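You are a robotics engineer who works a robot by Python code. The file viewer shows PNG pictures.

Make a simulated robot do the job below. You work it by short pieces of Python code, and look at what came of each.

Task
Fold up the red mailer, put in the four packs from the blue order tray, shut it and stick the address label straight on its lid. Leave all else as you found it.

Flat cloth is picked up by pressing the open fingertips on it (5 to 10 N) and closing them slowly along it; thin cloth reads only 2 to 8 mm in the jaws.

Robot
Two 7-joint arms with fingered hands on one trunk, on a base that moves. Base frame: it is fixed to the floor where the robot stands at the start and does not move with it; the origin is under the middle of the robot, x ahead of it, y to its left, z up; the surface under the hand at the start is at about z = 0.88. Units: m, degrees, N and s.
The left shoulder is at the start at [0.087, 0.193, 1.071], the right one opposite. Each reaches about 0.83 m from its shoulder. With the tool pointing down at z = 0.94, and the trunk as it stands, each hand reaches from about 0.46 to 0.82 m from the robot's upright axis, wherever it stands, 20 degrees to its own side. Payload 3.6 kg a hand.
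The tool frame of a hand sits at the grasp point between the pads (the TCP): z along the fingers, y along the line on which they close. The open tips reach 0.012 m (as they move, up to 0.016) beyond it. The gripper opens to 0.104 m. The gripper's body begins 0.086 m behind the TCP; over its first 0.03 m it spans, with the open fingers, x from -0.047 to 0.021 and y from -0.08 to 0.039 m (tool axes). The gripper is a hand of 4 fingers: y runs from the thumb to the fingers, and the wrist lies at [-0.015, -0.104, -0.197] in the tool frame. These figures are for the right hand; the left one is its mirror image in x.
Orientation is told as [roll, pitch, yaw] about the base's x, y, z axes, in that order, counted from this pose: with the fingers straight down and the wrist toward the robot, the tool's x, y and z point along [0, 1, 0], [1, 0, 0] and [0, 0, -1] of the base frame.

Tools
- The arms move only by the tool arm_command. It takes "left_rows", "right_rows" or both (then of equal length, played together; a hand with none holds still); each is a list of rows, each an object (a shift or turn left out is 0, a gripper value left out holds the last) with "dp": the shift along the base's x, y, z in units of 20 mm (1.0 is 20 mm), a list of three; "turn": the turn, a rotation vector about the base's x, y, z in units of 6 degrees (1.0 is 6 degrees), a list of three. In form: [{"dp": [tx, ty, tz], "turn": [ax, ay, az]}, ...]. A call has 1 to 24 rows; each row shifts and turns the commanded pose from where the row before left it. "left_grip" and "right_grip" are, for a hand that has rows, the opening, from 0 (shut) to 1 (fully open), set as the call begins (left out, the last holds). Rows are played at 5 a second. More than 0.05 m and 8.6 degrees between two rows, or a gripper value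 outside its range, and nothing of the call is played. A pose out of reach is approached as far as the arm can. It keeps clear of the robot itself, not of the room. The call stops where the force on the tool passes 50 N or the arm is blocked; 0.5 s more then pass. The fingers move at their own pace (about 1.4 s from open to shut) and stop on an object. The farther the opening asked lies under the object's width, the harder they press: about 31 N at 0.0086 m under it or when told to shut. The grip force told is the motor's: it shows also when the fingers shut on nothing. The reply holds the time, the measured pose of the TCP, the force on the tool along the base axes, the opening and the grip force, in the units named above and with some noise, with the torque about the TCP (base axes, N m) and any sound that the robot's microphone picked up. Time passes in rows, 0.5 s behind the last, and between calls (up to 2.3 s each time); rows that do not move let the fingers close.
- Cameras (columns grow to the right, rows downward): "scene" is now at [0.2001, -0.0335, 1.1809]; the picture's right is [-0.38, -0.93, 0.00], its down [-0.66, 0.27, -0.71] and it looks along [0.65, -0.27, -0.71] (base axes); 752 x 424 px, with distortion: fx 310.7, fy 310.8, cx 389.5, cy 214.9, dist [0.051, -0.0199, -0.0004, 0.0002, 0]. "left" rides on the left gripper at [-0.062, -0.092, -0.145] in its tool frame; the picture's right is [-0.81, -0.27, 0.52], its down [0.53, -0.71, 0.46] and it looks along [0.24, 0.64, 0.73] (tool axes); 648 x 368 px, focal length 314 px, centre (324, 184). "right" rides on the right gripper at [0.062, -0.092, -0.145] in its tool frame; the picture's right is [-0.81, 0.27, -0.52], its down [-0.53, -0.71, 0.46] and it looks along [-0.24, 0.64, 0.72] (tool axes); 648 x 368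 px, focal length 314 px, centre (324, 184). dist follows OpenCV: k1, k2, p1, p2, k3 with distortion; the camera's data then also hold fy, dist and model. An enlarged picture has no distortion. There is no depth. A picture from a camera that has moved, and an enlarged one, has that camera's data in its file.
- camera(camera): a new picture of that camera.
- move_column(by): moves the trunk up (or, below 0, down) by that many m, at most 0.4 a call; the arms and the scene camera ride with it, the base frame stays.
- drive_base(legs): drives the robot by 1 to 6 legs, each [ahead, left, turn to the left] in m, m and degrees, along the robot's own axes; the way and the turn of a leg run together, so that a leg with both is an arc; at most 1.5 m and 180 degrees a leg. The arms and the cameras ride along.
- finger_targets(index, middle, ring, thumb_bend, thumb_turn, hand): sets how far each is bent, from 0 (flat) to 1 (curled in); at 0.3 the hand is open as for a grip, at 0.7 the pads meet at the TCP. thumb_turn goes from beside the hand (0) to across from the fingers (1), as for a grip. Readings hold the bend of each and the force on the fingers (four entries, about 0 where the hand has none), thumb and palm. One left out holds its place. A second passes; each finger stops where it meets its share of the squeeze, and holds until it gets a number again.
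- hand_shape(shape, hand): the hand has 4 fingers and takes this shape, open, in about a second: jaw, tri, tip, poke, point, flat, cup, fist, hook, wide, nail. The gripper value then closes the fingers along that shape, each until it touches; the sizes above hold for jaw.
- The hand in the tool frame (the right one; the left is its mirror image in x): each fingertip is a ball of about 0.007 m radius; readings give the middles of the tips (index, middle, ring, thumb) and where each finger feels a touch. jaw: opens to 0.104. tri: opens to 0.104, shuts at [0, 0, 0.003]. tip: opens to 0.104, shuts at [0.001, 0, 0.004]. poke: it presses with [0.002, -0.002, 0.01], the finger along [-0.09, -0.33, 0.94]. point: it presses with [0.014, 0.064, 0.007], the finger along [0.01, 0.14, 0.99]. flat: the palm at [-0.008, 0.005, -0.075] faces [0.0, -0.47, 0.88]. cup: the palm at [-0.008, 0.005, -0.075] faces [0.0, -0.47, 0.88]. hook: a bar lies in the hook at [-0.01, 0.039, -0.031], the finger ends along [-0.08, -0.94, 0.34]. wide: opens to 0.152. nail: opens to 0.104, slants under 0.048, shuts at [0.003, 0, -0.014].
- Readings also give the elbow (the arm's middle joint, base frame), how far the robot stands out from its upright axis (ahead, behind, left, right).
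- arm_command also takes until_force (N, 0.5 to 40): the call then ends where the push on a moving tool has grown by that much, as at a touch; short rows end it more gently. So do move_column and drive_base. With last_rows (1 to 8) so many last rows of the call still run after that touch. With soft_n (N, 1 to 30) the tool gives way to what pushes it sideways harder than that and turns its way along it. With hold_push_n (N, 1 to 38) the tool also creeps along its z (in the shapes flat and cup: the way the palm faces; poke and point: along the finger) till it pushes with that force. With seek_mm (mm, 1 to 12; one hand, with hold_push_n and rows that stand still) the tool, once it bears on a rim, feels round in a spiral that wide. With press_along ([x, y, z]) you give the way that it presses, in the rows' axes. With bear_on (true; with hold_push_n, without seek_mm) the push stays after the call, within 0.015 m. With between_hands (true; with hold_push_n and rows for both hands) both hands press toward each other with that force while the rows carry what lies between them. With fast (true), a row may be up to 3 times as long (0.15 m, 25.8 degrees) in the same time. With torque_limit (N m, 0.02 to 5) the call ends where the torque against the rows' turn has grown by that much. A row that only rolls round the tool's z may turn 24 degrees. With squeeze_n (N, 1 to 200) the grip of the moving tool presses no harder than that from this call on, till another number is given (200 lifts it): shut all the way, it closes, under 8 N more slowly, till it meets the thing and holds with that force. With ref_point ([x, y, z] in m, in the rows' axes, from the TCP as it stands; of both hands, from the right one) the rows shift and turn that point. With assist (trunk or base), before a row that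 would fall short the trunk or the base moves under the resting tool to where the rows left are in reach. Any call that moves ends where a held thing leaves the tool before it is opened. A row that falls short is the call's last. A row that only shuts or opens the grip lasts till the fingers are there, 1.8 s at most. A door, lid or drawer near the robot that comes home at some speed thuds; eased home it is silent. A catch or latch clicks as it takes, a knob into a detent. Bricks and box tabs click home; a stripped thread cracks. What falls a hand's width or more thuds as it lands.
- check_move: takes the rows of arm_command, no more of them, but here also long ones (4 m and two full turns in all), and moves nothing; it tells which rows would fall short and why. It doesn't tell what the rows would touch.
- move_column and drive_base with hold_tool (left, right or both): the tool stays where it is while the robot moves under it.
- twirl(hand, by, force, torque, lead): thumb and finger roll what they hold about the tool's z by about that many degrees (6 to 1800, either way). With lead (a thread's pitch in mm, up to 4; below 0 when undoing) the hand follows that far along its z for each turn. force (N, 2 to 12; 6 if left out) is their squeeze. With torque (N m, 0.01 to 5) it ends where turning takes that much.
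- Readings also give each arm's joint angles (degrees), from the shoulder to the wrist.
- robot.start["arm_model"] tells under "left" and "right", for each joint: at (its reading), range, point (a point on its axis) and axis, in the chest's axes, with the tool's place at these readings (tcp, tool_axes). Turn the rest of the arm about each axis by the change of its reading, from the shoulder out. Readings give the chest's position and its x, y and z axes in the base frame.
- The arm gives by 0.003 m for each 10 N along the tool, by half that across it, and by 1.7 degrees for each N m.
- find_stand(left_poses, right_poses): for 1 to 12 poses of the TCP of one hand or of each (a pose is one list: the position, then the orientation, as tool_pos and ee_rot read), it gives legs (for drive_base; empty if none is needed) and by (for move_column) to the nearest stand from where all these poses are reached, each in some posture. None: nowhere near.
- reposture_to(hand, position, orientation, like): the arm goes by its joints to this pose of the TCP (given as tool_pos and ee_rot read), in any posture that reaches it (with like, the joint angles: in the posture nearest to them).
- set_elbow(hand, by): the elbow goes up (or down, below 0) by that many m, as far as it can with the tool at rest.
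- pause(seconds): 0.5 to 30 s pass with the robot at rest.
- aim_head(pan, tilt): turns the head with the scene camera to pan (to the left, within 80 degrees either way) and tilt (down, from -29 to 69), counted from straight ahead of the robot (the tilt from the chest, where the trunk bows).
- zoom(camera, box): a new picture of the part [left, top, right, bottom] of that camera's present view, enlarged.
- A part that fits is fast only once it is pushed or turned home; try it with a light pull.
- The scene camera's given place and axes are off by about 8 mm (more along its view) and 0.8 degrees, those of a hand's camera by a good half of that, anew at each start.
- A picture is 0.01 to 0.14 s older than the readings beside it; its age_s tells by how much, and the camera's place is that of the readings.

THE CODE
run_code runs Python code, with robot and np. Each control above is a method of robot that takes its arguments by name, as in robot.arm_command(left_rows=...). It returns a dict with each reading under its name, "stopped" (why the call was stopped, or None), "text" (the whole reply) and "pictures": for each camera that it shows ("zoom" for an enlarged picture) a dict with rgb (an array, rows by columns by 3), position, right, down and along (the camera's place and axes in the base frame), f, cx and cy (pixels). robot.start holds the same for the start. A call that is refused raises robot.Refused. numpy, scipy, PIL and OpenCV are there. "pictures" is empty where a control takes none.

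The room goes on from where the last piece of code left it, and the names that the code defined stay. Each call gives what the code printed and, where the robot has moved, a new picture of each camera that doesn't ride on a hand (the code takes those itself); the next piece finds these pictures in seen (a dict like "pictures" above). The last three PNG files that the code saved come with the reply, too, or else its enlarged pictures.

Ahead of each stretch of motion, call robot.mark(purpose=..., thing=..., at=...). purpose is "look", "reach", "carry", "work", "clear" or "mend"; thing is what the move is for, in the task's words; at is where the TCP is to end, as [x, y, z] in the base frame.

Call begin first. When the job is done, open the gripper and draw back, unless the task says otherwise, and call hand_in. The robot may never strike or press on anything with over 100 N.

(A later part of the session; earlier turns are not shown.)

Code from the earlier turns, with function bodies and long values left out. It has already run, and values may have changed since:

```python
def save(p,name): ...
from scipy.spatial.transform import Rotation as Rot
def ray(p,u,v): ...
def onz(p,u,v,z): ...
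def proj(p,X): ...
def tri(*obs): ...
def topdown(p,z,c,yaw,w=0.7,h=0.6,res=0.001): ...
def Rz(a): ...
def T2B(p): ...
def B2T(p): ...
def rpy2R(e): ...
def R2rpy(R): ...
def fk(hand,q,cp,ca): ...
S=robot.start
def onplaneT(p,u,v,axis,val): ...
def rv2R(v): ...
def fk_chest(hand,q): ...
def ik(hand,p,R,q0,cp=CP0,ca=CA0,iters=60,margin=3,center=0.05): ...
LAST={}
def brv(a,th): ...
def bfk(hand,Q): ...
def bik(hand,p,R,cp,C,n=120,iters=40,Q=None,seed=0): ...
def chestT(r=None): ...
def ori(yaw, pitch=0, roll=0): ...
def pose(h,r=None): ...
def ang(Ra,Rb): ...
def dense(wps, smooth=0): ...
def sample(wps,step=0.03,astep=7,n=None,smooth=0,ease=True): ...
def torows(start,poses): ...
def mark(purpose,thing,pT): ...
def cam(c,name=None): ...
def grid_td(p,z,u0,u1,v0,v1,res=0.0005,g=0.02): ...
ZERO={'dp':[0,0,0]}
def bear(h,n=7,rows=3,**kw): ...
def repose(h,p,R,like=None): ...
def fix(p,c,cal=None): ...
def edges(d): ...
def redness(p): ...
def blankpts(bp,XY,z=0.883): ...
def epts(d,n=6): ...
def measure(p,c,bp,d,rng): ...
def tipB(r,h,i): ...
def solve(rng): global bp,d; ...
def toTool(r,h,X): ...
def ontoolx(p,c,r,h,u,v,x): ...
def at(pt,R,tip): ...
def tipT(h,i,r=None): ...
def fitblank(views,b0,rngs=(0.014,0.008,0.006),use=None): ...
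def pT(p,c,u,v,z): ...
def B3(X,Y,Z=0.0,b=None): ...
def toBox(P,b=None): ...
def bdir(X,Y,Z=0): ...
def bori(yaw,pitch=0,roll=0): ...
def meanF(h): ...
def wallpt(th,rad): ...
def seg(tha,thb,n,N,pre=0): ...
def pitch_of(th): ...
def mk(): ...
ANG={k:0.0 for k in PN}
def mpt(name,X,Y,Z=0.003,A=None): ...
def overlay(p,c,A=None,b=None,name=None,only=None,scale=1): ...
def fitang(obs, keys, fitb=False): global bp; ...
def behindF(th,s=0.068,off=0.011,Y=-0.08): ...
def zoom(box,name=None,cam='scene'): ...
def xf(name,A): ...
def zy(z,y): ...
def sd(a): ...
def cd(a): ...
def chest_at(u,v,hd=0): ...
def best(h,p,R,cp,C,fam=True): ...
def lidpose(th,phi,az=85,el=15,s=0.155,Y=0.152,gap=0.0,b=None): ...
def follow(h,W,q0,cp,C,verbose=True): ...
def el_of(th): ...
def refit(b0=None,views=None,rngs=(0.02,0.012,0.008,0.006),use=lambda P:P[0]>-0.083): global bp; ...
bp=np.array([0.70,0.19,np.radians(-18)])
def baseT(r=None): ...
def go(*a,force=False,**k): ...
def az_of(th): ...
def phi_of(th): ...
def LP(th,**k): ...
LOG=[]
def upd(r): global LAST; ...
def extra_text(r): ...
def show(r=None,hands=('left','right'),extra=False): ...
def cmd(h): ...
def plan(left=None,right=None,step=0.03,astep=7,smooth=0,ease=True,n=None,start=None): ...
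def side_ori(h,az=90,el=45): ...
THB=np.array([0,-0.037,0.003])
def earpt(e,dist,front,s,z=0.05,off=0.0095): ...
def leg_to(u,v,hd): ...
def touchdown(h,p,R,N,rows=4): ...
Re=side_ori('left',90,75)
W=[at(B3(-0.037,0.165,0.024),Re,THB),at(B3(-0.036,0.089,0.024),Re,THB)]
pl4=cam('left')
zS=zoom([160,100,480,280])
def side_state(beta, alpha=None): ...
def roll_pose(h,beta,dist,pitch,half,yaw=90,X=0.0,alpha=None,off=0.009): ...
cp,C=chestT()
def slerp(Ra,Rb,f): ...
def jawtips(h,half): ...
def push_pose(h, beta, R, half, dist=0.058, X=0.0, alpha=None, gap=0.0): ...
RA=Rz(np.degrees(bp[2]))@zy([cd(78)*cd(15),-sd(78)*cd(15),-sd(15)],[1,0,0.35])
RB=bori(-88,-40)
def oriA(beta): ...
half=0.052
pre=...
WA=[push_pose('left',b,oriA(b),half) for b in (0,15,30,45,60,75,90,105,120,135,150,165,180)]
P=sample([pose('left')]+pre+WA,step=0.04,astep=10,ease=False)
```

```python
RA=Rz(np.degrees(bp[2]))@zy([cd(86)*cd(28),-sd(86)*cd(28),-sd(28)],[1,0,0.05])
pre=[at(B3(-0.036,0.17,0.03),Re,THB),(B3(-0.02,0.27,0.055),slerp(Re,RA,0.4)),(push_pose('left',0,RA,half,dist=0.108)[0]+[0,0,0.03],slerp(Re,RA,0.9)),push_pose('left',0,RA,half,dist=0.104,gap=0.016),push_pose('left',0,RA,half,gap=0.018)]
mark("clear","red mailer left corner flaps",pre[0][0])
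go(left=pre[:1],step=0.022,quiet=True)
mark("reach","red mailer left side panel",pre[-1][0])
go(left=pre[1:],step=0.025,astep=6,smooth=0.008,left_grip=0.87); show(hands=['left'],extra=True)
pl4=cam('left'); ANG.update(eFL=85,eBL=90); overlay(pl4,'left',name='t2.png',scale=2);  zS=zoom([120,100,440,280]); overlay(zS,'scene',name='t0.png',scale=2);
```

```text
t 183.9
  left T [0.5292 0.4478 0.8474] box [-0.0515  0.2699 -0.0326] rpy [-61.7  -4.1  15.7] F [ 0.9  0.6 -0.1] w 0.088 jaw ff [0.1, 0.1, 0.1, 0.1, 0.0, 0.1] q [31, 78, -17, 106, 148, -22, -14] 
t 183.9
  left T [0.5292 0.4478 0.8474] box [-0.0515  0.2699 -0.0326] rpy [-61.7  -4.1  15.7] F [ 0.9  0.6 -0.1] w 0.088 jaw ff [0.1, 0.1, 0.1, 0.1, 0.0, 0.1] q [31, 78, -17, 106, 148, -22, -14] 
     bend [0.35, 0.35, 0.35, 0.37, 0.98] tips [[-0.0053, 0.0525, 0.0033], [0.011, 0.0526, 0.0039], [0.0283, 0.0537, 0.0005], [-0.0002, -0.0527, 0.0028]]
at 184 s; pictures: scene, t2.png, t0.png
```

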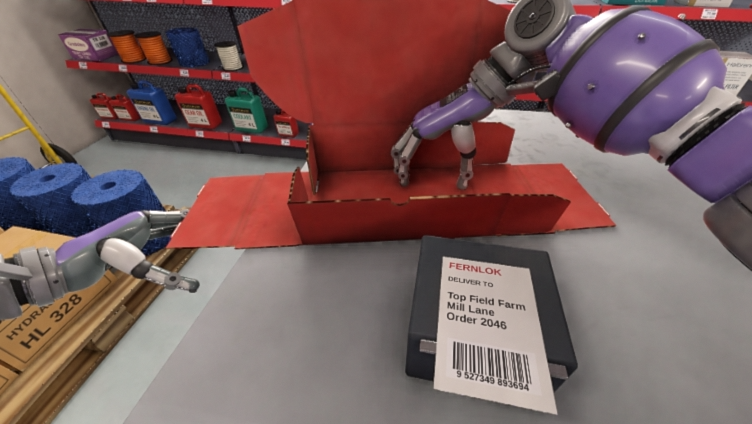

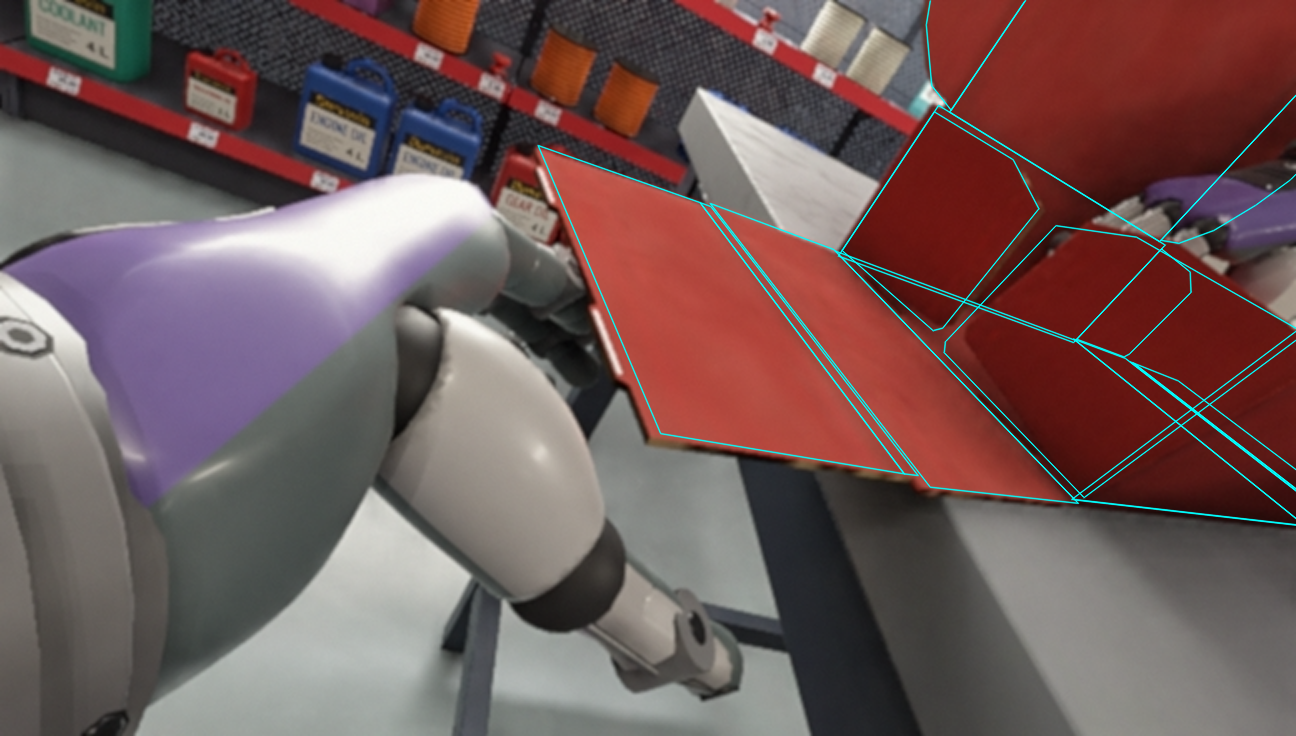

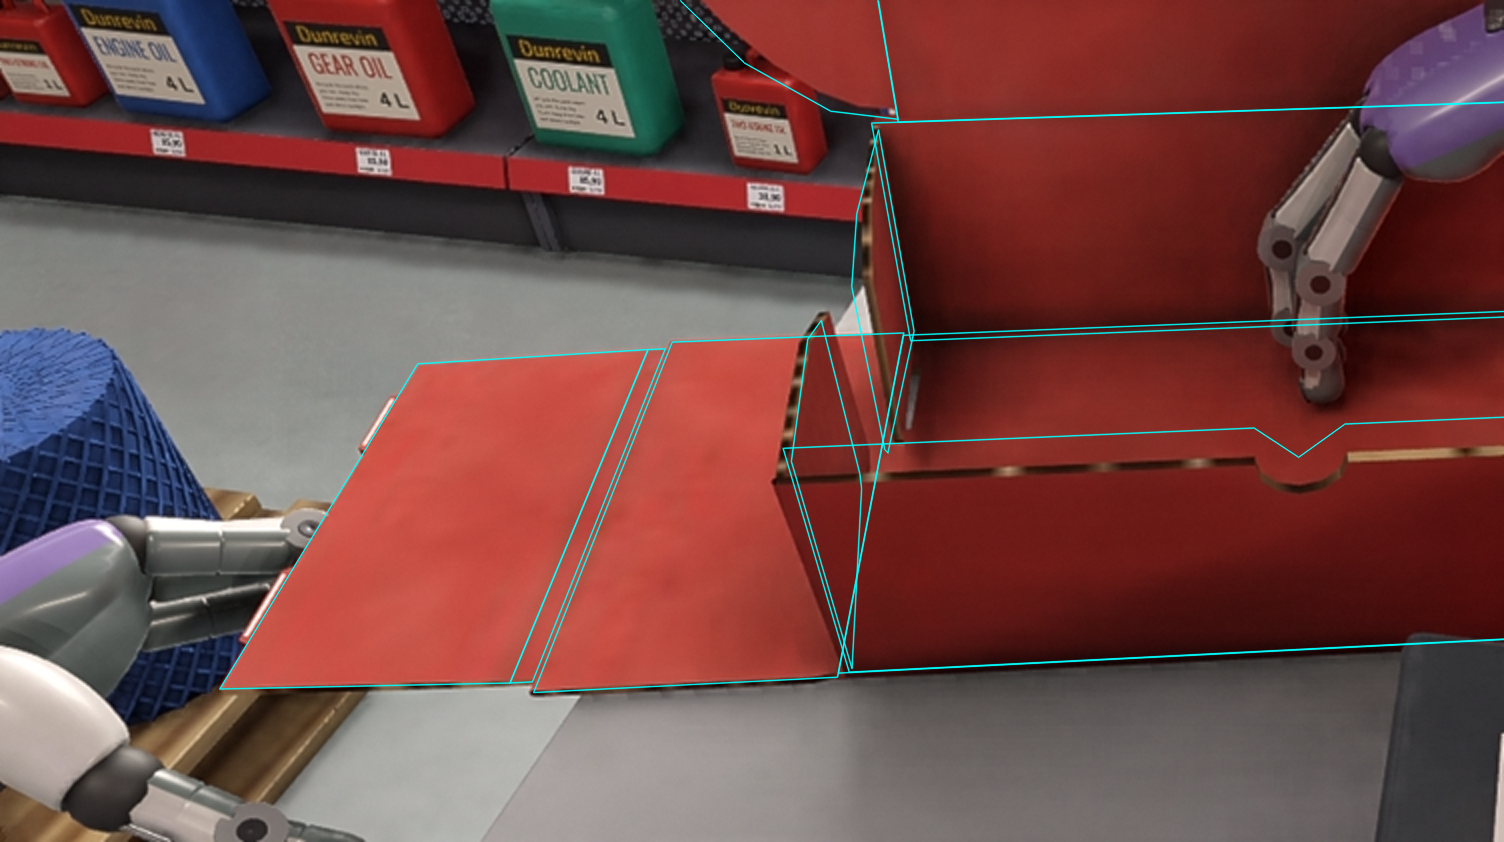

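```python
ANG.update(F=79,eFL=88,eBL=94)
WA=[push_pose('left',b,oriA(b),half,gap=np.interp(b,[0,30],[0.01,0])) for b in np.arange(5,86,5)]
mark("work","red mailer left side wall, fold it up",WA[-1][0])
go(left=WA,step=0.018,astep=6,still=1)
pl4=cam('left'); ANG.update(oL=80,sL=4,iL=4); overlay(pl4,'left',name='t2.png',scale=2);  zS=zoom([140,60,460,240]); overlay(zS,'scene',name='t0.png',scale=2);
```

```text
t 187.2
  left T [0.5681 0.366  0.9998] box [-0.034   0.181   0.1198] rpy [-28.6 -39.4 -37.3] F [-1.4  0.6 -0.4] w 0.0885 jaw ff [0.8, 0.0, 0.1, 0.0, 0.1, 0.1] q [73, 55, -19, 97, 126, -61, -31] 
     touch(box) [[-0.016, 0.136, 0.153], None, None, None]
at 187 s; pictures: scene, t2.png, t0.png
```

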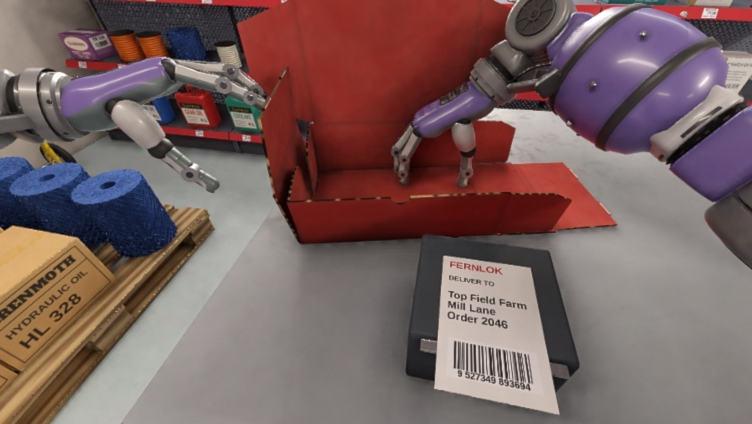

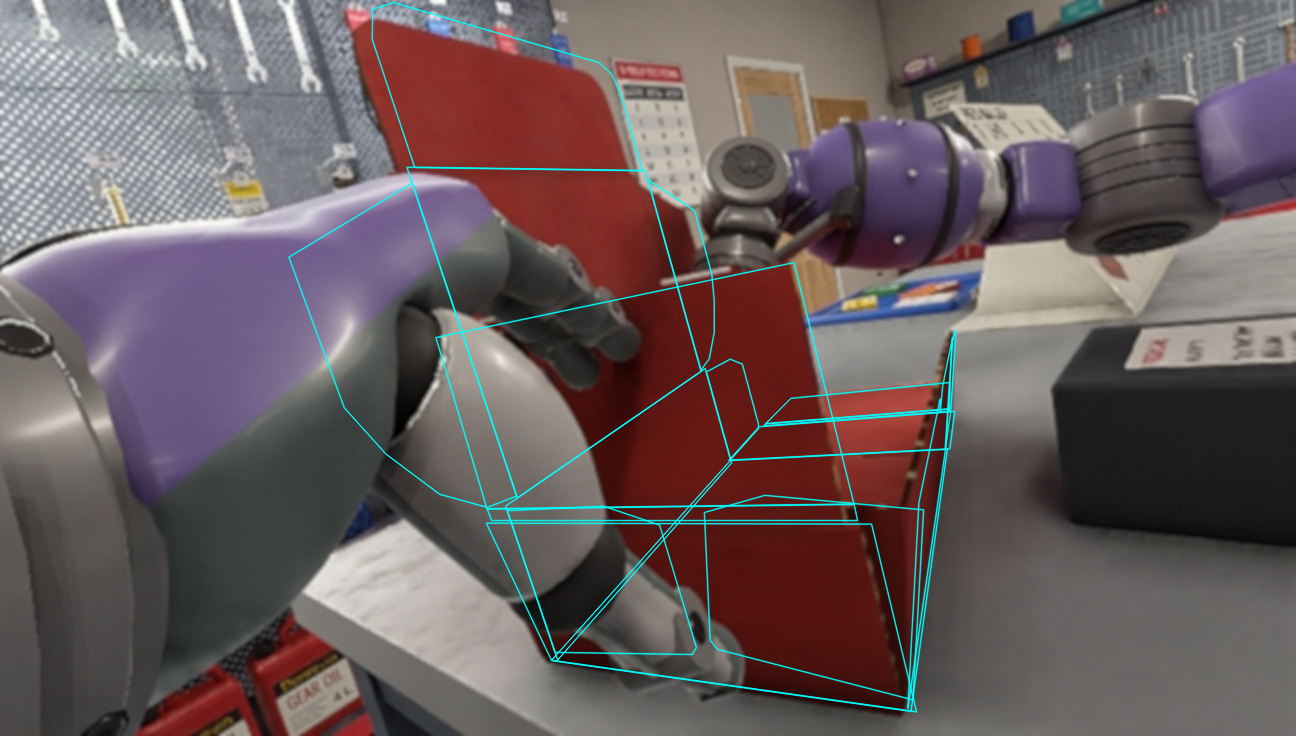

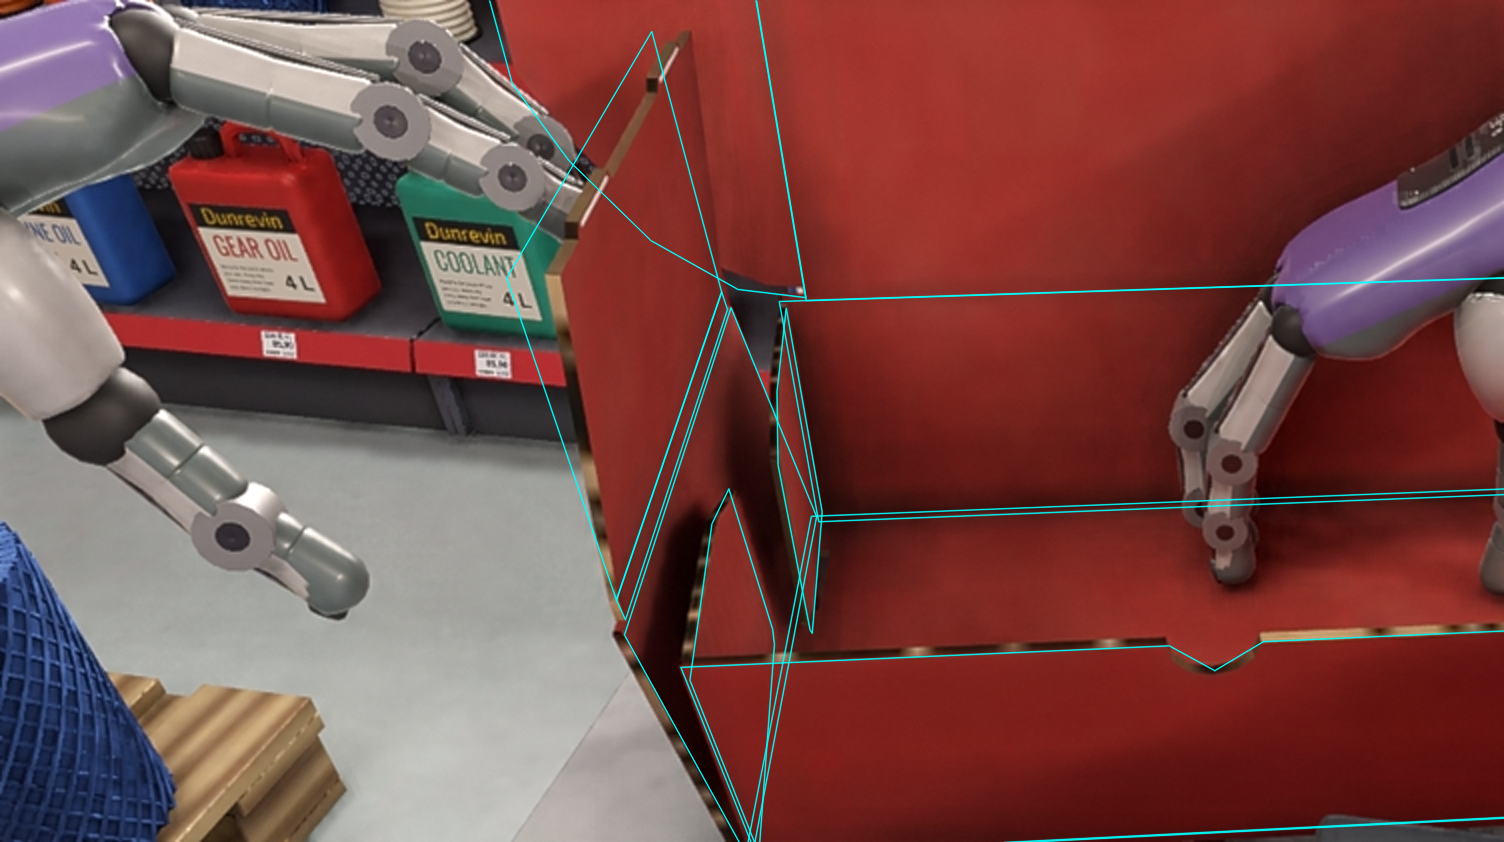

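```python
def oriB(beta):
    if beta<=120: return oriA(beta)
    return bori(-88,np.interp(beta,[120,180,225,250,270],[-40,-33,-9,-2,0]))
WA=[push_pose('left',b,oriB(b),half) for b in np.arange(95,186,10)]
mark("work","red mailer left side wall, roll it over",WA[-1][0])
go(left=WA,step=0.013,astep=6,still=1)
pl4=cam('left'); ANG.update(oL=88,sL=48,iL=48); overlay(pl4,'left',name='t2.png',scale=2);  zS=zoom([180,80,460,238],'z0.png'); overlay(zS,'scene',name='t0.png',scale=2);
```

```text
t 189.8
  left T [0.6062 0.3013 0.9512] box [-0.0131  0.1089  0.0712] rpy [ -0.3 -30.3 -73.5] F [0.3 0.  1.8] w 0.0898 jaw ff [0.6, 1.4, 0.0, 0.1, 0.1, 0.0] q [89, 40, -32, 87, 113, -76, -51] 
     touch(box) [[-0.017, 0.061, 0.089], [-0.001, 0.058, 0.089], None, None]
at 190 s; pictures: scene, t2.png, z0.png, t0.png
```

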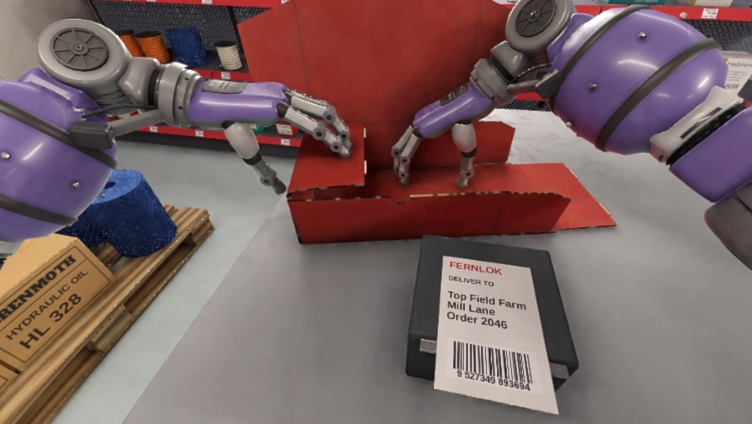

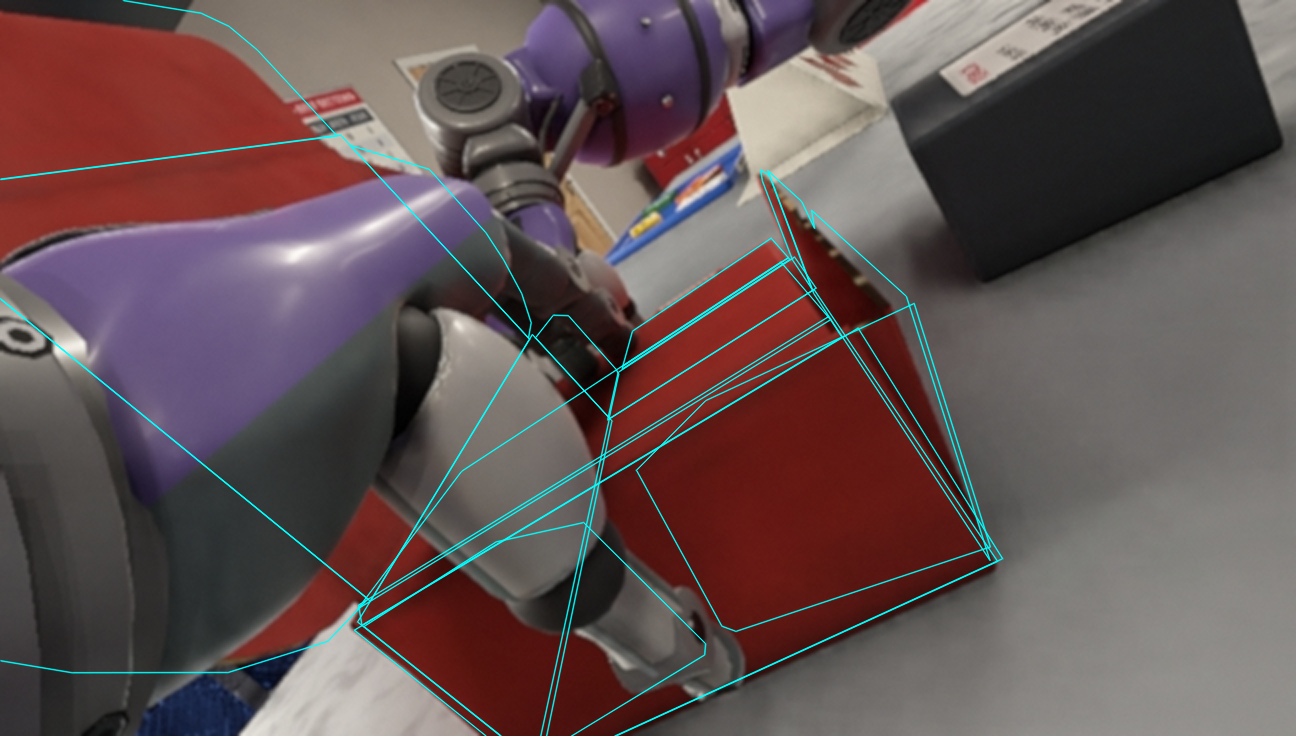

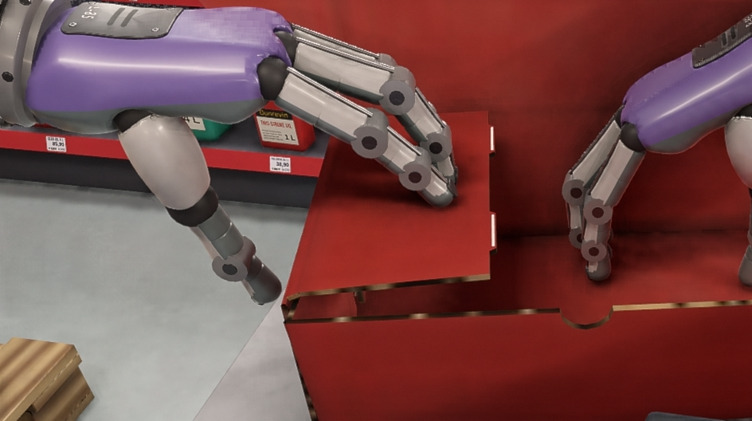

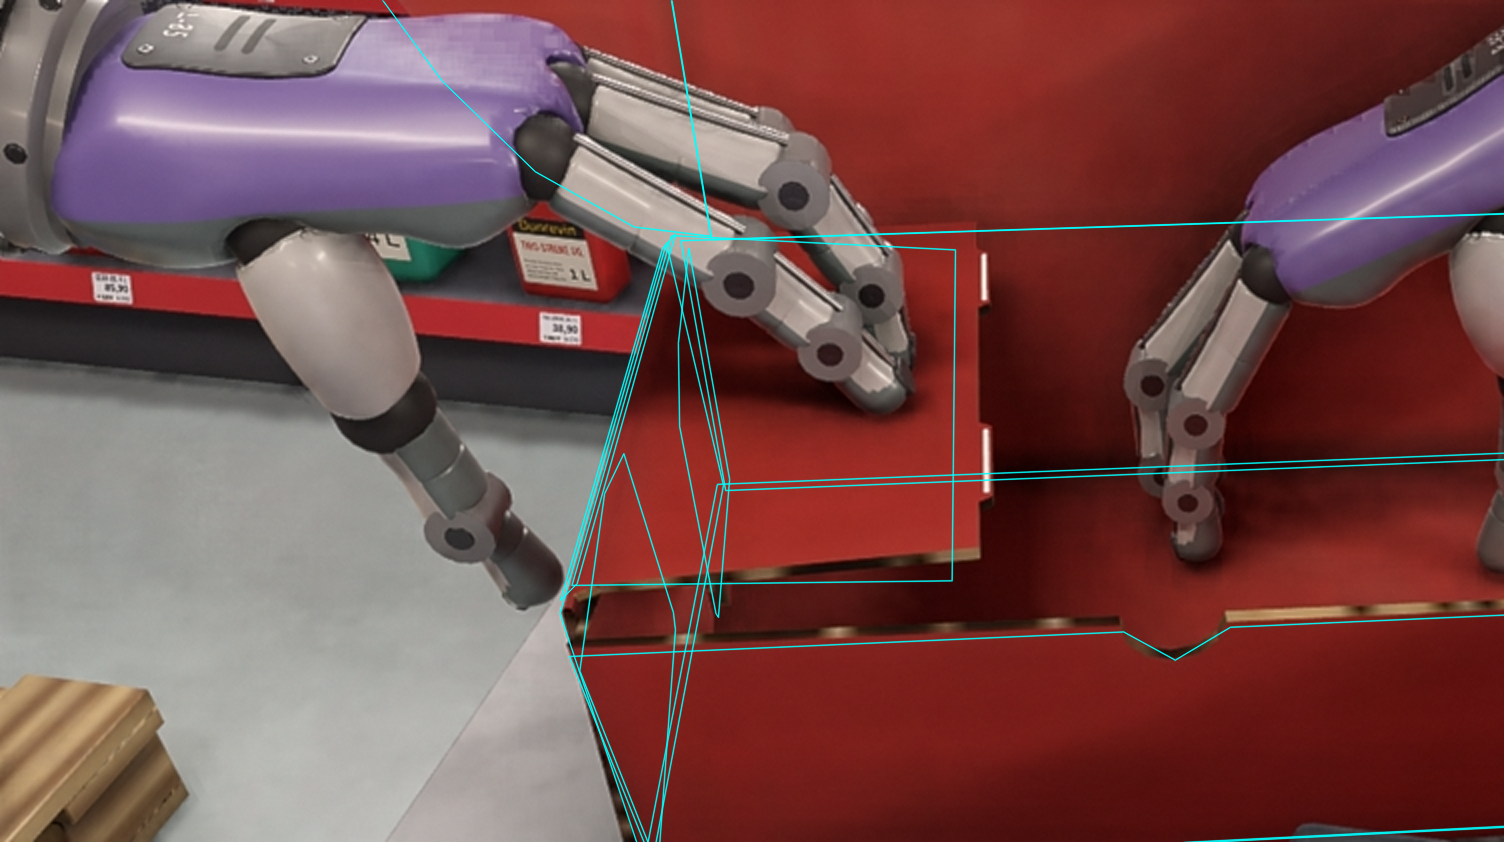

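```python
def pinch_pose(h,beta,zt,dist=0.058,X=-0.011,yaw=88,Yt=0.1368):
    s=1 if h=='left' else -1
    f=np.array([0.1195,0.086])+dist*np.array([cd(beta),sd(beta)])+0.0088*np.array([sd(beta),-cd(beta)]); t=np.array([Yt,zt])
    hf=np.linalg.norm(f-t)/2; pit=-np.degrees(np.arctan2(f[1]-t[1],t[0]-f[0])); m=(f+t)/2
    R=bori(-s*yaw,pit); return at(B3(X,s*m[0],m[1]),R,[0,0,0.0035]),(hf-0.0075)/0.052
for beta,zt in ((203,0.045),(227,0.04),(250,0.033)):
    w,g=pinch_pose('left',beta,zt); print(beta,round(g,2))
    mark("work","red mailer left side wall, roll it over",w[0])
    go(left=[w],step=0.008,astep=4,ease=False,left_grip=float(g),squeeze_n=25)
zS=zoom([220,110,400,250],'z0.png'); pr3=cam('right','r0.png')
```

```text
203 0.61
t 190.9
  left T [0.6107 0.296  0.9413] box [-0.01    0.1027  0.0613] rpy [  0.4 -19.6 -73.4] F [-1.3  0.   2.9] w 0.0645 jaw ff [1.7, 0.2, 0.0, 0.0, 1.0, 0.1] q [94, 39, -38, 88, 105, -79, -45] 
     touch(box) [[-0.014, 0.064, 0.066], None, None, [-0.012, 0.128, 0.047]]
227 0.47
t 192.1
  left T [0.6089 0.2991 0.9289] box [-0.011   0.1062  0.0489] rpy [ -0.3  -8.8 -73.9] F [1.8 1.6 4.3] w 0.0507 jaw ff [2.4, 0.1, 0.0, 0.1, 3.4, 0.1] q [100, 37, -44, 86, 99, -84, -42] 
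     touch(box) [[-0.015, 0.076, 0.047], None, None, [-0.012, 0.129, 0.042]]
250 0.29
t 193.0
  left T [0.6055 0.3068 0.9151] box [-0.0124  0.1145  0.0351] rpy [ -0.2  -1.4 -73.4] F [1.3 2.5 2.7] w 0.0377 jaw ff [2.5, 0.0, 0.0, 0.0, 5.2, 0.0] q [102, 36, -48, 87, 95, -88, -39] 
     touch(box) [[-0.017, 0.095, 0.031], None, None, [-0.013, 0.128, 0.032]]
at 193 s; pictures: scene, z0.png, r0.png
```

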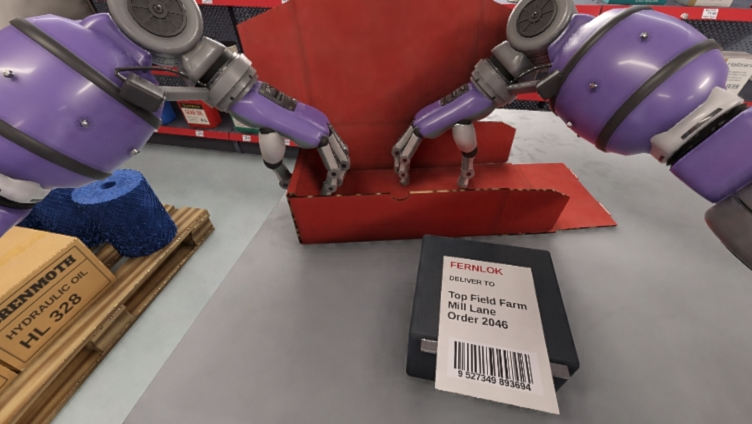

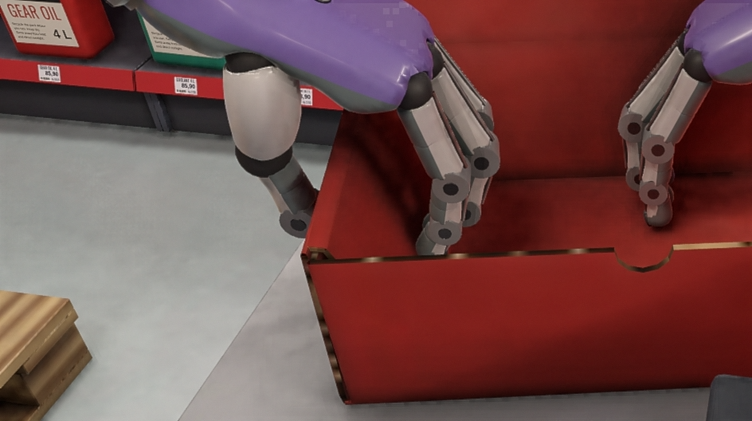

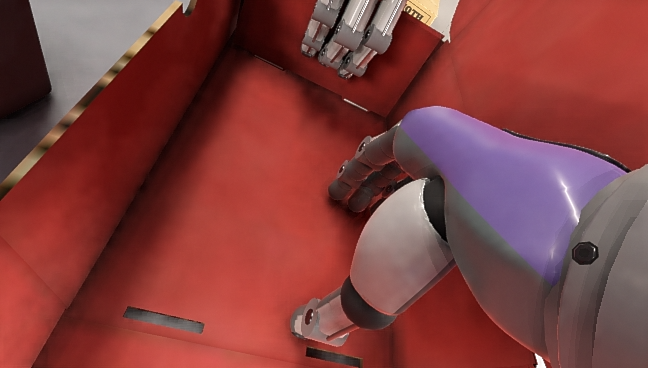

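```python
w,g=pinch_pose('left',270,0.028)
mark("work","red mailer left side wall, lock its tabs",w[0])
r=go(left=[w],step=0.005,astep=4,ease=False,left_grip=0.0,squeeze_n=25,still=2); print(r['text'])
zS=zoom([220,110,400,250],'z0.png'); zr=zoom([215,0,445,130],'z1.png','right')
```

```text
t 195.0
  left T [0.6045 0.3137 0.9154] box [-0.0117  0.1213  0.0354] rpy [  0.3  -0.8 -74.2] F [ 1.3 -5.2  7.4] w 0.0258 jaw ff [14.7, 7.3, 2.2, 0.0, 17.8, 0.0] q [102, 37, -47, 87, 95, -88, -41] 
     touch(box) [[-0.017, 0.104, 0.031], [-0.0, 0.105, 0.031], [0.017, 0.105, 0.035], [-0.012, 0.129, 0.035]]
time_s: 195.0
left_tool_pos: [0.6782, 0.062, 0.9154]
left_ee_rot: [0.3, -0.8, -96.4]
left_force: [-1.2, -5.7, 7.3]
left_mean force: [-0.79, -5.28, 7.37]
left_torque: [-0.16, 0.02, -0.17]
left_gripper_width: 0.0258
left_grasp_force: 25.1
left_shape: jaw
left_bend: [0.6, 0.59, 0.59, 0.63, 1.0]
left_finger forces: [14.7, 7.3, 2.2, 0.0, 17.8, 0.0]
left_fingertips: [[-0.0049, 0.0219, 0.0041], [0.0121, 0.0217, 0.0029], [0.0272, 0.0225, -0.0002], [0.0002, -0.012, 0.0008]]
left_touch: [[-0.0054, 0.017, 0.0047], [0.011, 0.0163, 0.0043], [0.0279, 0.017, 0.0009], [0.0, -0.0081, -0.0001]]
left_joint angles: [101.9, 37.0, -47.4, 86.6, 94.7, -88.1, -40.6]
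left_elbow: [0.5172, 0.3515, 0.9938]
right_tool_pos: [0.6929, -0.1261, 0.8962]
right_ee_rot: [5.1, -1.1, 72.2]
right_force: [1.1, -1.8, 22.7]
right_mean force: [0.75, -2.01, 23.52]
right_still pressing with: 24
right_torque: [0.28, -0.44, -0.01]
right_gripper_width: 0.0747
right_grasp_force: 0.1
right_shape: jaw
right_bend: [0.42, 0.42, 0.42, 0.41, 0.99]
right_finger forces: [0.0, 16.7, 0.1, 0.0, 6.6, 0.1]
right_fingertips: [[0.0057, 0.0439, 0.0042], [-0.0108, 0.0441, 0.0046], [-0.0275, 0.0439, 0.0005], [-0.0002, -0.0438, 0.0034]]
right_touch: [-, [-0.0154, 0.0435, 0.0123], -, [-0.0065, -0.0478, 0.0107]]
right_joint angles: [112.6, 24.4, -62.5, 60.3, 101.9, -83.6, -49.5]
right_elbow: [0.4192, -0.3032, 1.0263]
left joints allow a turn about the tool's z of: [120.0, -220.0]
trunk travel left (down, up): [-0.303, 0.233]
robot x, y, heading: [0.1111, 0.0659, -12.3]
stands out: [0.682, 0.285, 0.441, 0.375]
chest position: [0.1765, 0.0525, 1.0843]
chest axes: [[0.8106, -0.175, -0.5589], [0.2114, 0.9774, 0.0007], [0.5461, -0.1187, 0.8293]]
head pan, tilt: [0.1, 42.1]
at 195 s; pictures: scene, z0.png, z1.png
```

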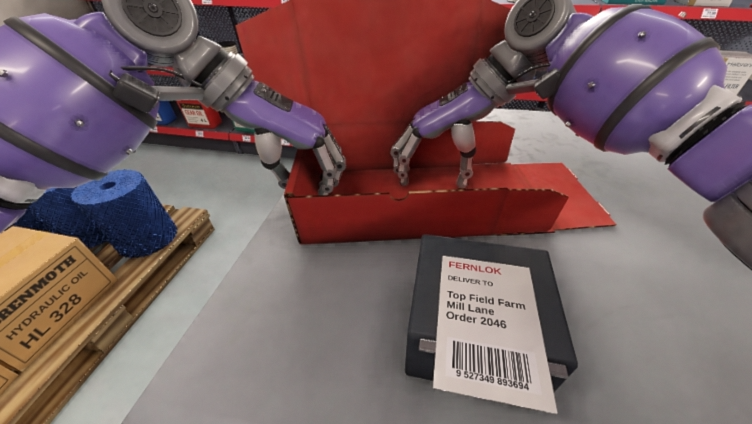

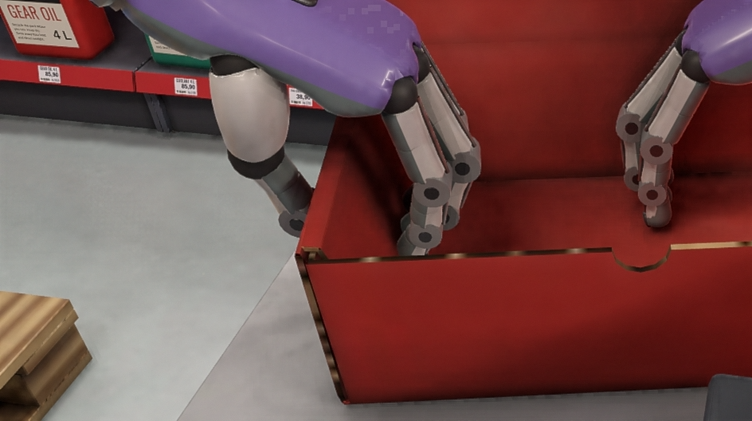

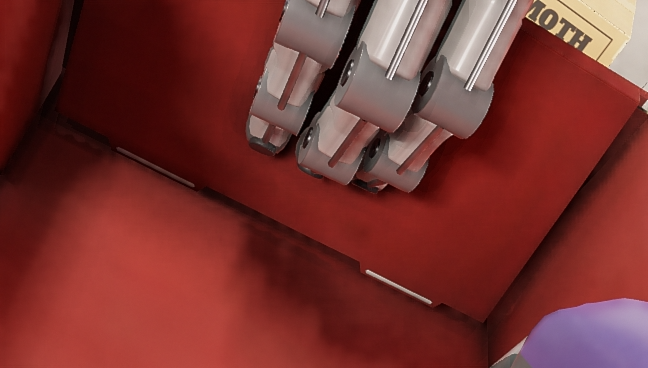

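```python
p,R=pose('left'); hp=B3(0,0.1255,0.0015); axX=bdir(1,0,0)
def about(pR,pt,axis,deg):
    Q=rv2R(np.array(axis)*np.radians(deg)); return pt+Q@(pR[0]-pt),Q@pR[1]
c0=(B3(-0.0117,0.1225,0.0345),bori(-88,0))
W=[about(c0,hp,axX,-a) for a in (4,8,12,16)]
mark("work","red mailer left side wall, lock its tabs",W[-1][0])
r=go(left=W,start={'left':w},step=0.004,astep=4,ease=False,left_grip=0.0,squeeze_n=25,still=2); print(r['left_grasp_force'])
zS=zoom([220,110,400,250],'z0.png'); zr=zoom([215,0,445,130],'z1.png','right')
```

```text
t 196.6
  left T [0.6049 0.3219 0.9144] box [-0.0093  0.1293  0.0344] rpy [ -0.4 -15.9 -74. ] F [ 1.3 -4.6  0.2] w 0.0146 jaw ff [13.6, 5.1, 2.1, 0.1, 15.8, 0.1] q [93, 41, -40, 86, 105, -81, -49] 
     touch(box) [[-0.016, 0.119, 0.036], [0.002, 0.118, 0.035], [0.018, 0.119, 0.04], [-0.01, 0.128, 0.033]]
24.6
at 197 s; pictures: scene, z0.png, z1.png
```

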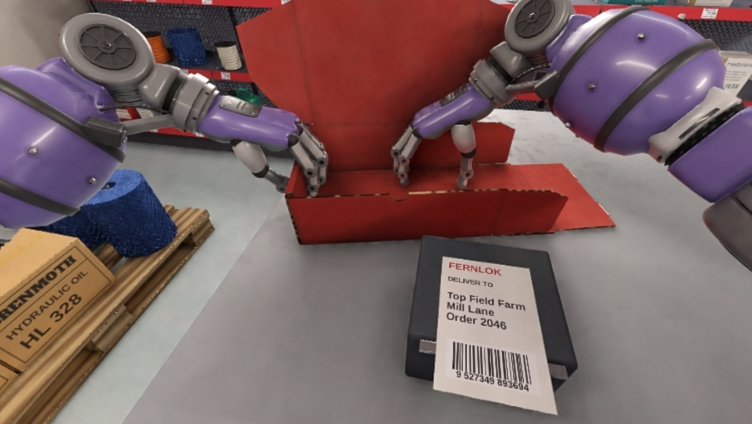

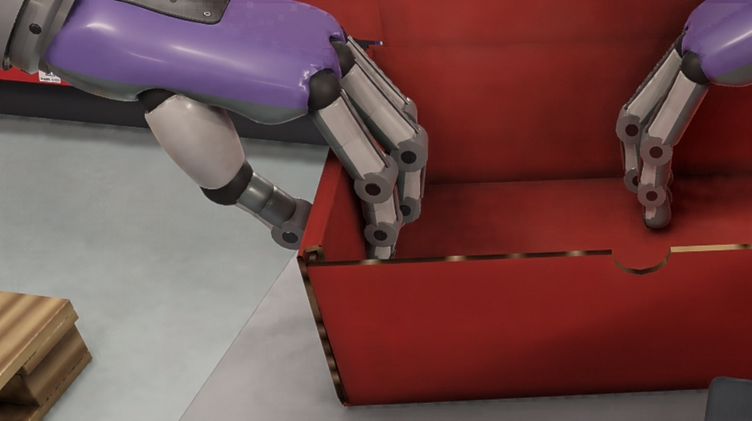

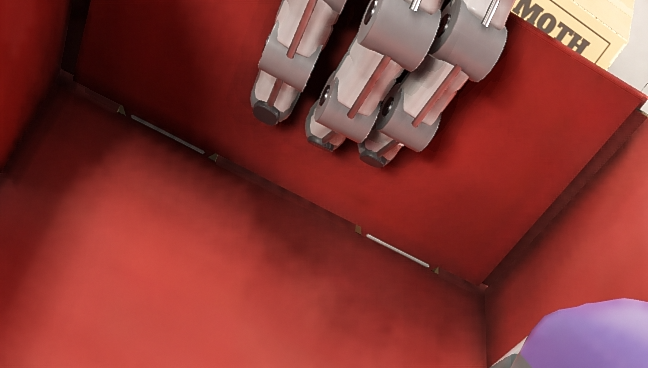

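```python
print([l for l in LOG[-1].split('\n') if l.split(':')[0] not in S])
W=[about(c0,hp,axX,-a) for a in (11,6,2,0)]
r=go(left=W,start={'left':about(c0,hp,axX,-16)},step=0.004,astep=4,ease=False,left_grip=0.0,squeeze_n=200,still=2); print(r['left_grasp_force'])
print([l for l in LOG[-1].split('\n') if l.split(':')[0] not in S])
zS=zoom([220,110,400,250],'z0.png'); zr=zoom([215,0,445,130],'z1.png','right'); zoom([320,60,400,110],'z2.png','right')
```

```text
['left_mean force: [-0.56, -4.76, 0.22]', 'left_touch: [[-0.0074, 0.0103, 0.0018], [0.0112, 0.0113, 0.0025], [0.0269, 0.0121, -0.0028], [-0.0006, 0.0006, 0.0012]]', 'right_mean force: [0.83, -1.69, 23.22]', 'right_still pressing with: 24', 'right_touch: [-, [-0.0148, 0.0444, 0.0118], -, [-0.0054, -0.0488, 0.0109]]', "left joints allow a turn about the tool's z of: [120.0, -210.0]"]
t 198.1
  left T [0.6039 0.317  0.9159] box [-0.0115  0.1247  0.0359] rpy [  0.2   0.2 -74.3] F [-6.5  5.7  3.4] w 0.0109 jaw ff [15.3, 4.9, 0.6, 0.0, 27.1, 0.1] q [102, 37, -48, 86, 94, -89, -41] 
     touch(box) [[-0.014, 0.119, 0.034], [-0.0, 0.117, 0.036], [0.017, 0.118, 0.037], [-0.012, 0.127, 0.034]]
30.5
['left_mean force: [-3.91, 7.71, 3.45]', 'left_touch: [[-0.0026, 0.0058, 0.002], [0.0111, 0.0076, 0.0004], [0.0279, 0.0069, -0.0007], [-0.0001, -0.0026, 0.0019]]', 'right_mean force: [1.1, -2.96, 23.21]', 'right_still pressing with: 24', 'right_touch: [-, [-0.0162, 0.0432, 0.0115], -, [-0.0052, -0.0492, 0.0111]]', "left joints allow a turn about the tool's z of: [120.0, -220.0]"]
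at 198 s; pictures: scene, z0.png, z1.png, z2.png
```

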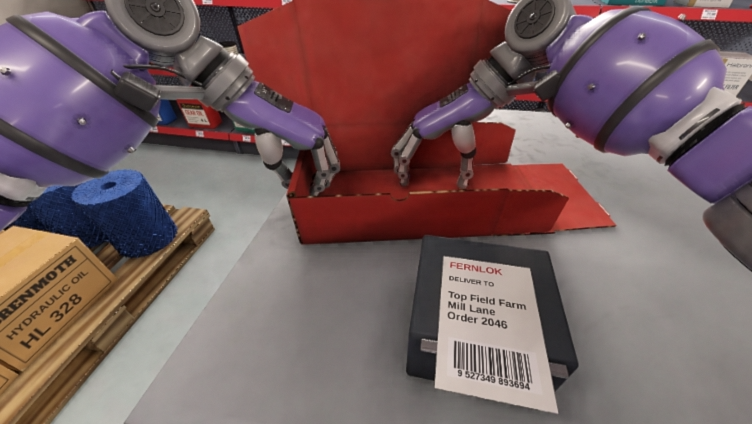

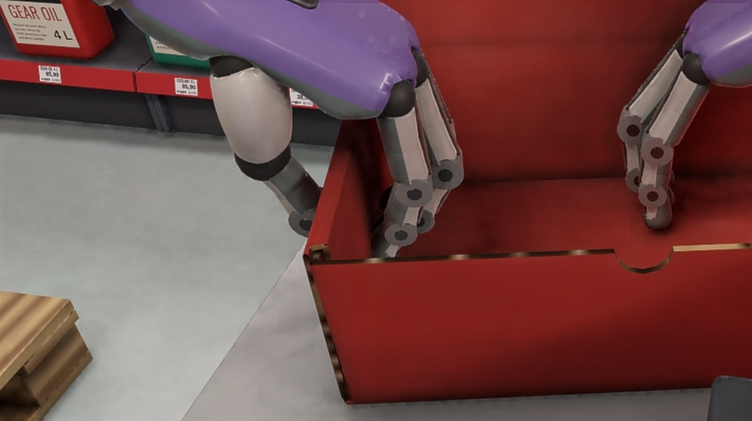

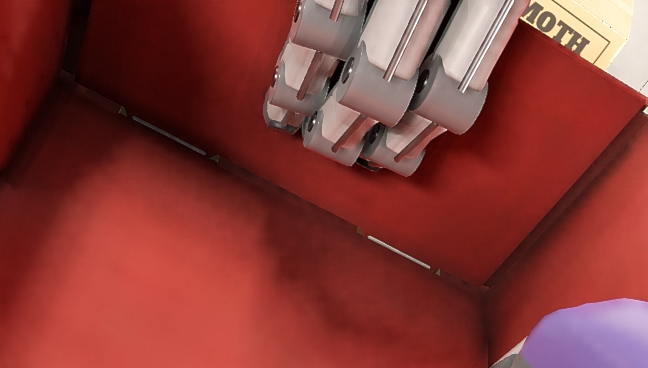

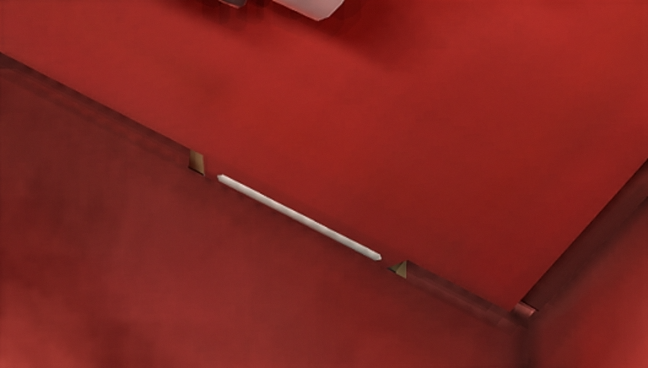

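```python
r=upd(robot.arm_command(left_rows=[ZERO]*3,left_grip=0.35)); show()
print([l for l in LOG[-1].split('\n') if l.split(':')[0] not in S])
zS=zoom([220,110,400,250],'z0.png'); zr=zoom([215,0,445,130],'z1.png','right'); zoom([320,60,400,110],'z2.png','right')
print(set(l.split(':')[0] for t in LOG for l in t.split('\n'))-set(S))
```

```text
>> heard: click, click
t 201.1
  left T [0.6031 0.3177 0.9156] box [-0.0121  0.1256  0.0356] rpy [  0.    0.4 -74.4] F [0.2 0.4 0.3] w 0.0351 jaw ff [0.0, 0.0, 0.0, 0.0, 0.0, 0.0] q [102, 37, -48, 86, 94, -89, -41] 
  right T [0.6915 0.1452 0.8953] box [ 0.031  -0.0633  0.0153] rpy [ 4.9 -1.3 94.1] F [ 1.6 -2.4 24.8] w 0.0741 jaw ff [0.1, 18.8, 0.0, 0.1, 4.6, 0.0] q [112, 25, -62, 61, 102, -83, -50] BEARS
     touch(box) [None, [0.052, -0.021, 0.003], None, [0.028, -0.111, 0.003]]
  * heard click, click
['left_mean force: [0.35, 0.26, 0.27]', 'right_mean force: [0.59, -2.83, 24.77]', 'right_still pressing with: 24', 'right_touch: [-, [-0.0142, 0.0446, 0.0117], -, [-0.0062, -0.0478, 0.0111]]', "left joints allow a turn about the tool's z of: [120.0, -220.0]", 'heard: click, click']
{'right_touch', "right joints allow a turn about the tool's z of", 'stopped in row 4 (right hand)', 'left_mean force', 'left_touch', 'right_mean force', 'right_still pressing with', 'heard', "left joints allow a turn about the tool's z of"}
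at 201 s; pictures: scene, z0.png, z1.png, z2.png
```

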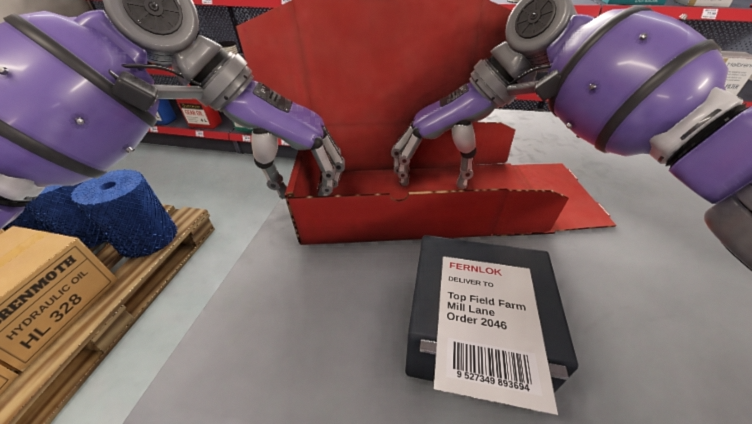

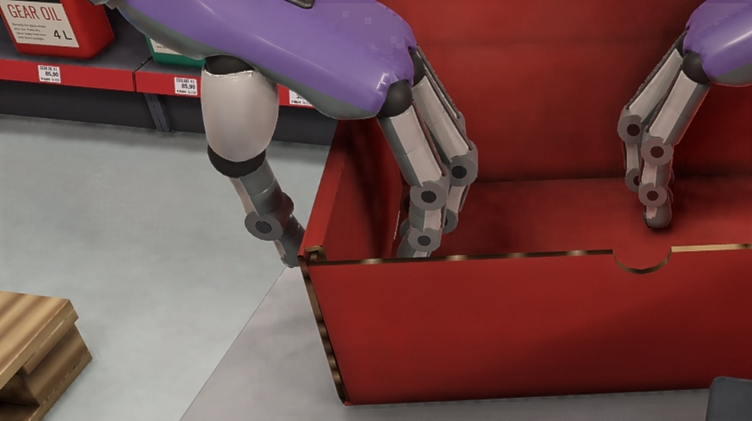

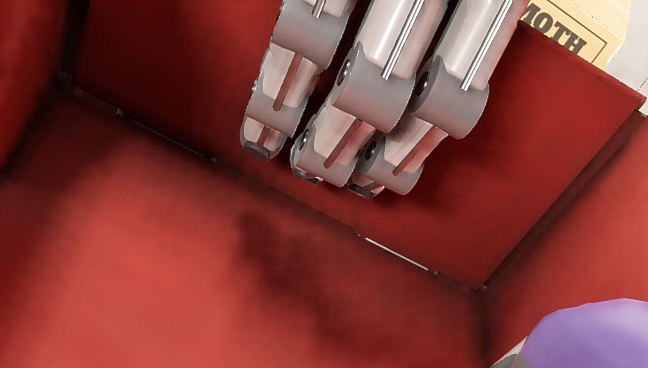

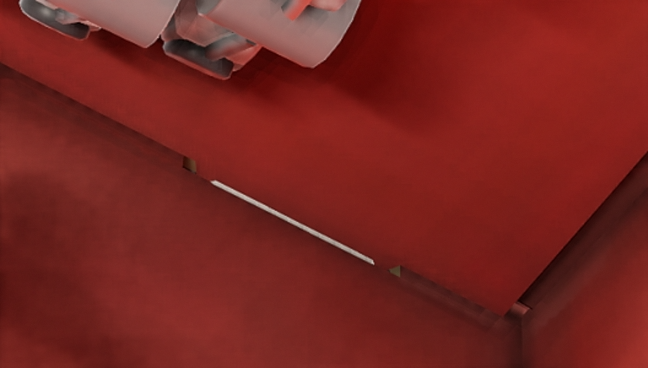

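```python
ANG.update(oL=90,sL=90,iL=90,eFL=90,eBL=90,F=84,B=88)
pr,Rr=pose('right'); ReR=side_ori('right',90,70)
Rw=[(B3(0.018,-0.066,0.04),bori(78,0)),(B3(0.0,-0.17,0.06),slerp(bori(78,0),ReR,0.35)),(B3(-0.01,-0.265,0.085),ReR)]
L=[(B3(-0.011,0.1235,0.064),bori(-88,0))]
mark("clear","red mailer floor panel",Rw[-1][0])
go(right=Rw,left=L,step=0.025,astep=6,smooth=0.01,right_grip=0.58)
r=upd(robot.arm_command(left_rows=[ZERO],left_grip=0.0,squeeze_n=200)); show(hands=['left'])
p,R=pose('left'); tgt=p+np.array([0.08,0.018,0.0])
mark("carry","red mailer, turn it clear of the card",tgt)
go(left=[(tgt,Rz(-8)@R)],step=0.014,astep=3)
zS=zoom([180,30,660,300],'z0.png'); pr3=cam('right','r0.png')
```

```text
t 204.8
  left T [0.6076 0.3124 0.9419] box [-0.009   0.1194  0.0619] rpy [  0.1  -0.7 -73.5] F [ 0.1 -0.1  0.3] w 0.0351 jaw ff [0.1, 0.1, 0.0, 0.0, 0.1, 0.0] q [105, 36, -47, 86, 95, -90, -38] 
  right T [ 0.7007 -0.0625  0.9609] box [-0.0113 -0.2669  0.0809] rpy [21.1  1.4 15. ] F [-1.1 -0.9  0.1] w 0.06 jaw ff [0.1, 0.0, 0.0, 0.0, 0.1, 0.0] q [110, 66, -59, 95, 88, -68, 30] 
t 207.1
  left T [0.6075 0.3111 0.9421] box [-0.0094  0.1181  0.0621] rpy [  0.   -0.6 -73.5] F [ 0.1 -0.1  0.2] w 0.0003 jaw ff [20.4, 5.5, 4.2, 0.1, 30.1, 0.1] q [105, 36, -47, 86, 96, -91, -38] 
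     touch(box) [[-0.016, 0.118, 0.058], [0.002, 0.119, 0.059], [0.019, 0.12, 0.062], [-0.01, 0.129, 0.059]]
t 208.9
  left T [0.6883 0.3319 0.944 ] box [0.074  0.1183 0.064 ] rpy [  0.   -0.5 -81.1] F [-0.4 -0.7 -0.8] w 0.0003 jaw ff [19.8, 5.2, 5.1, 0.0, 30.3, 0.0] q [117, 20, -50, 45, 93, -97, -66] 
     touch(box) [[0.067, 0.12, 0.06], [0.087, 0.118, 0.061], [0.102, 0.116, 0.062], [0.074, 0.128, 0.06]]
at 209 s; pictures: scene, z0.png, r0.png
```

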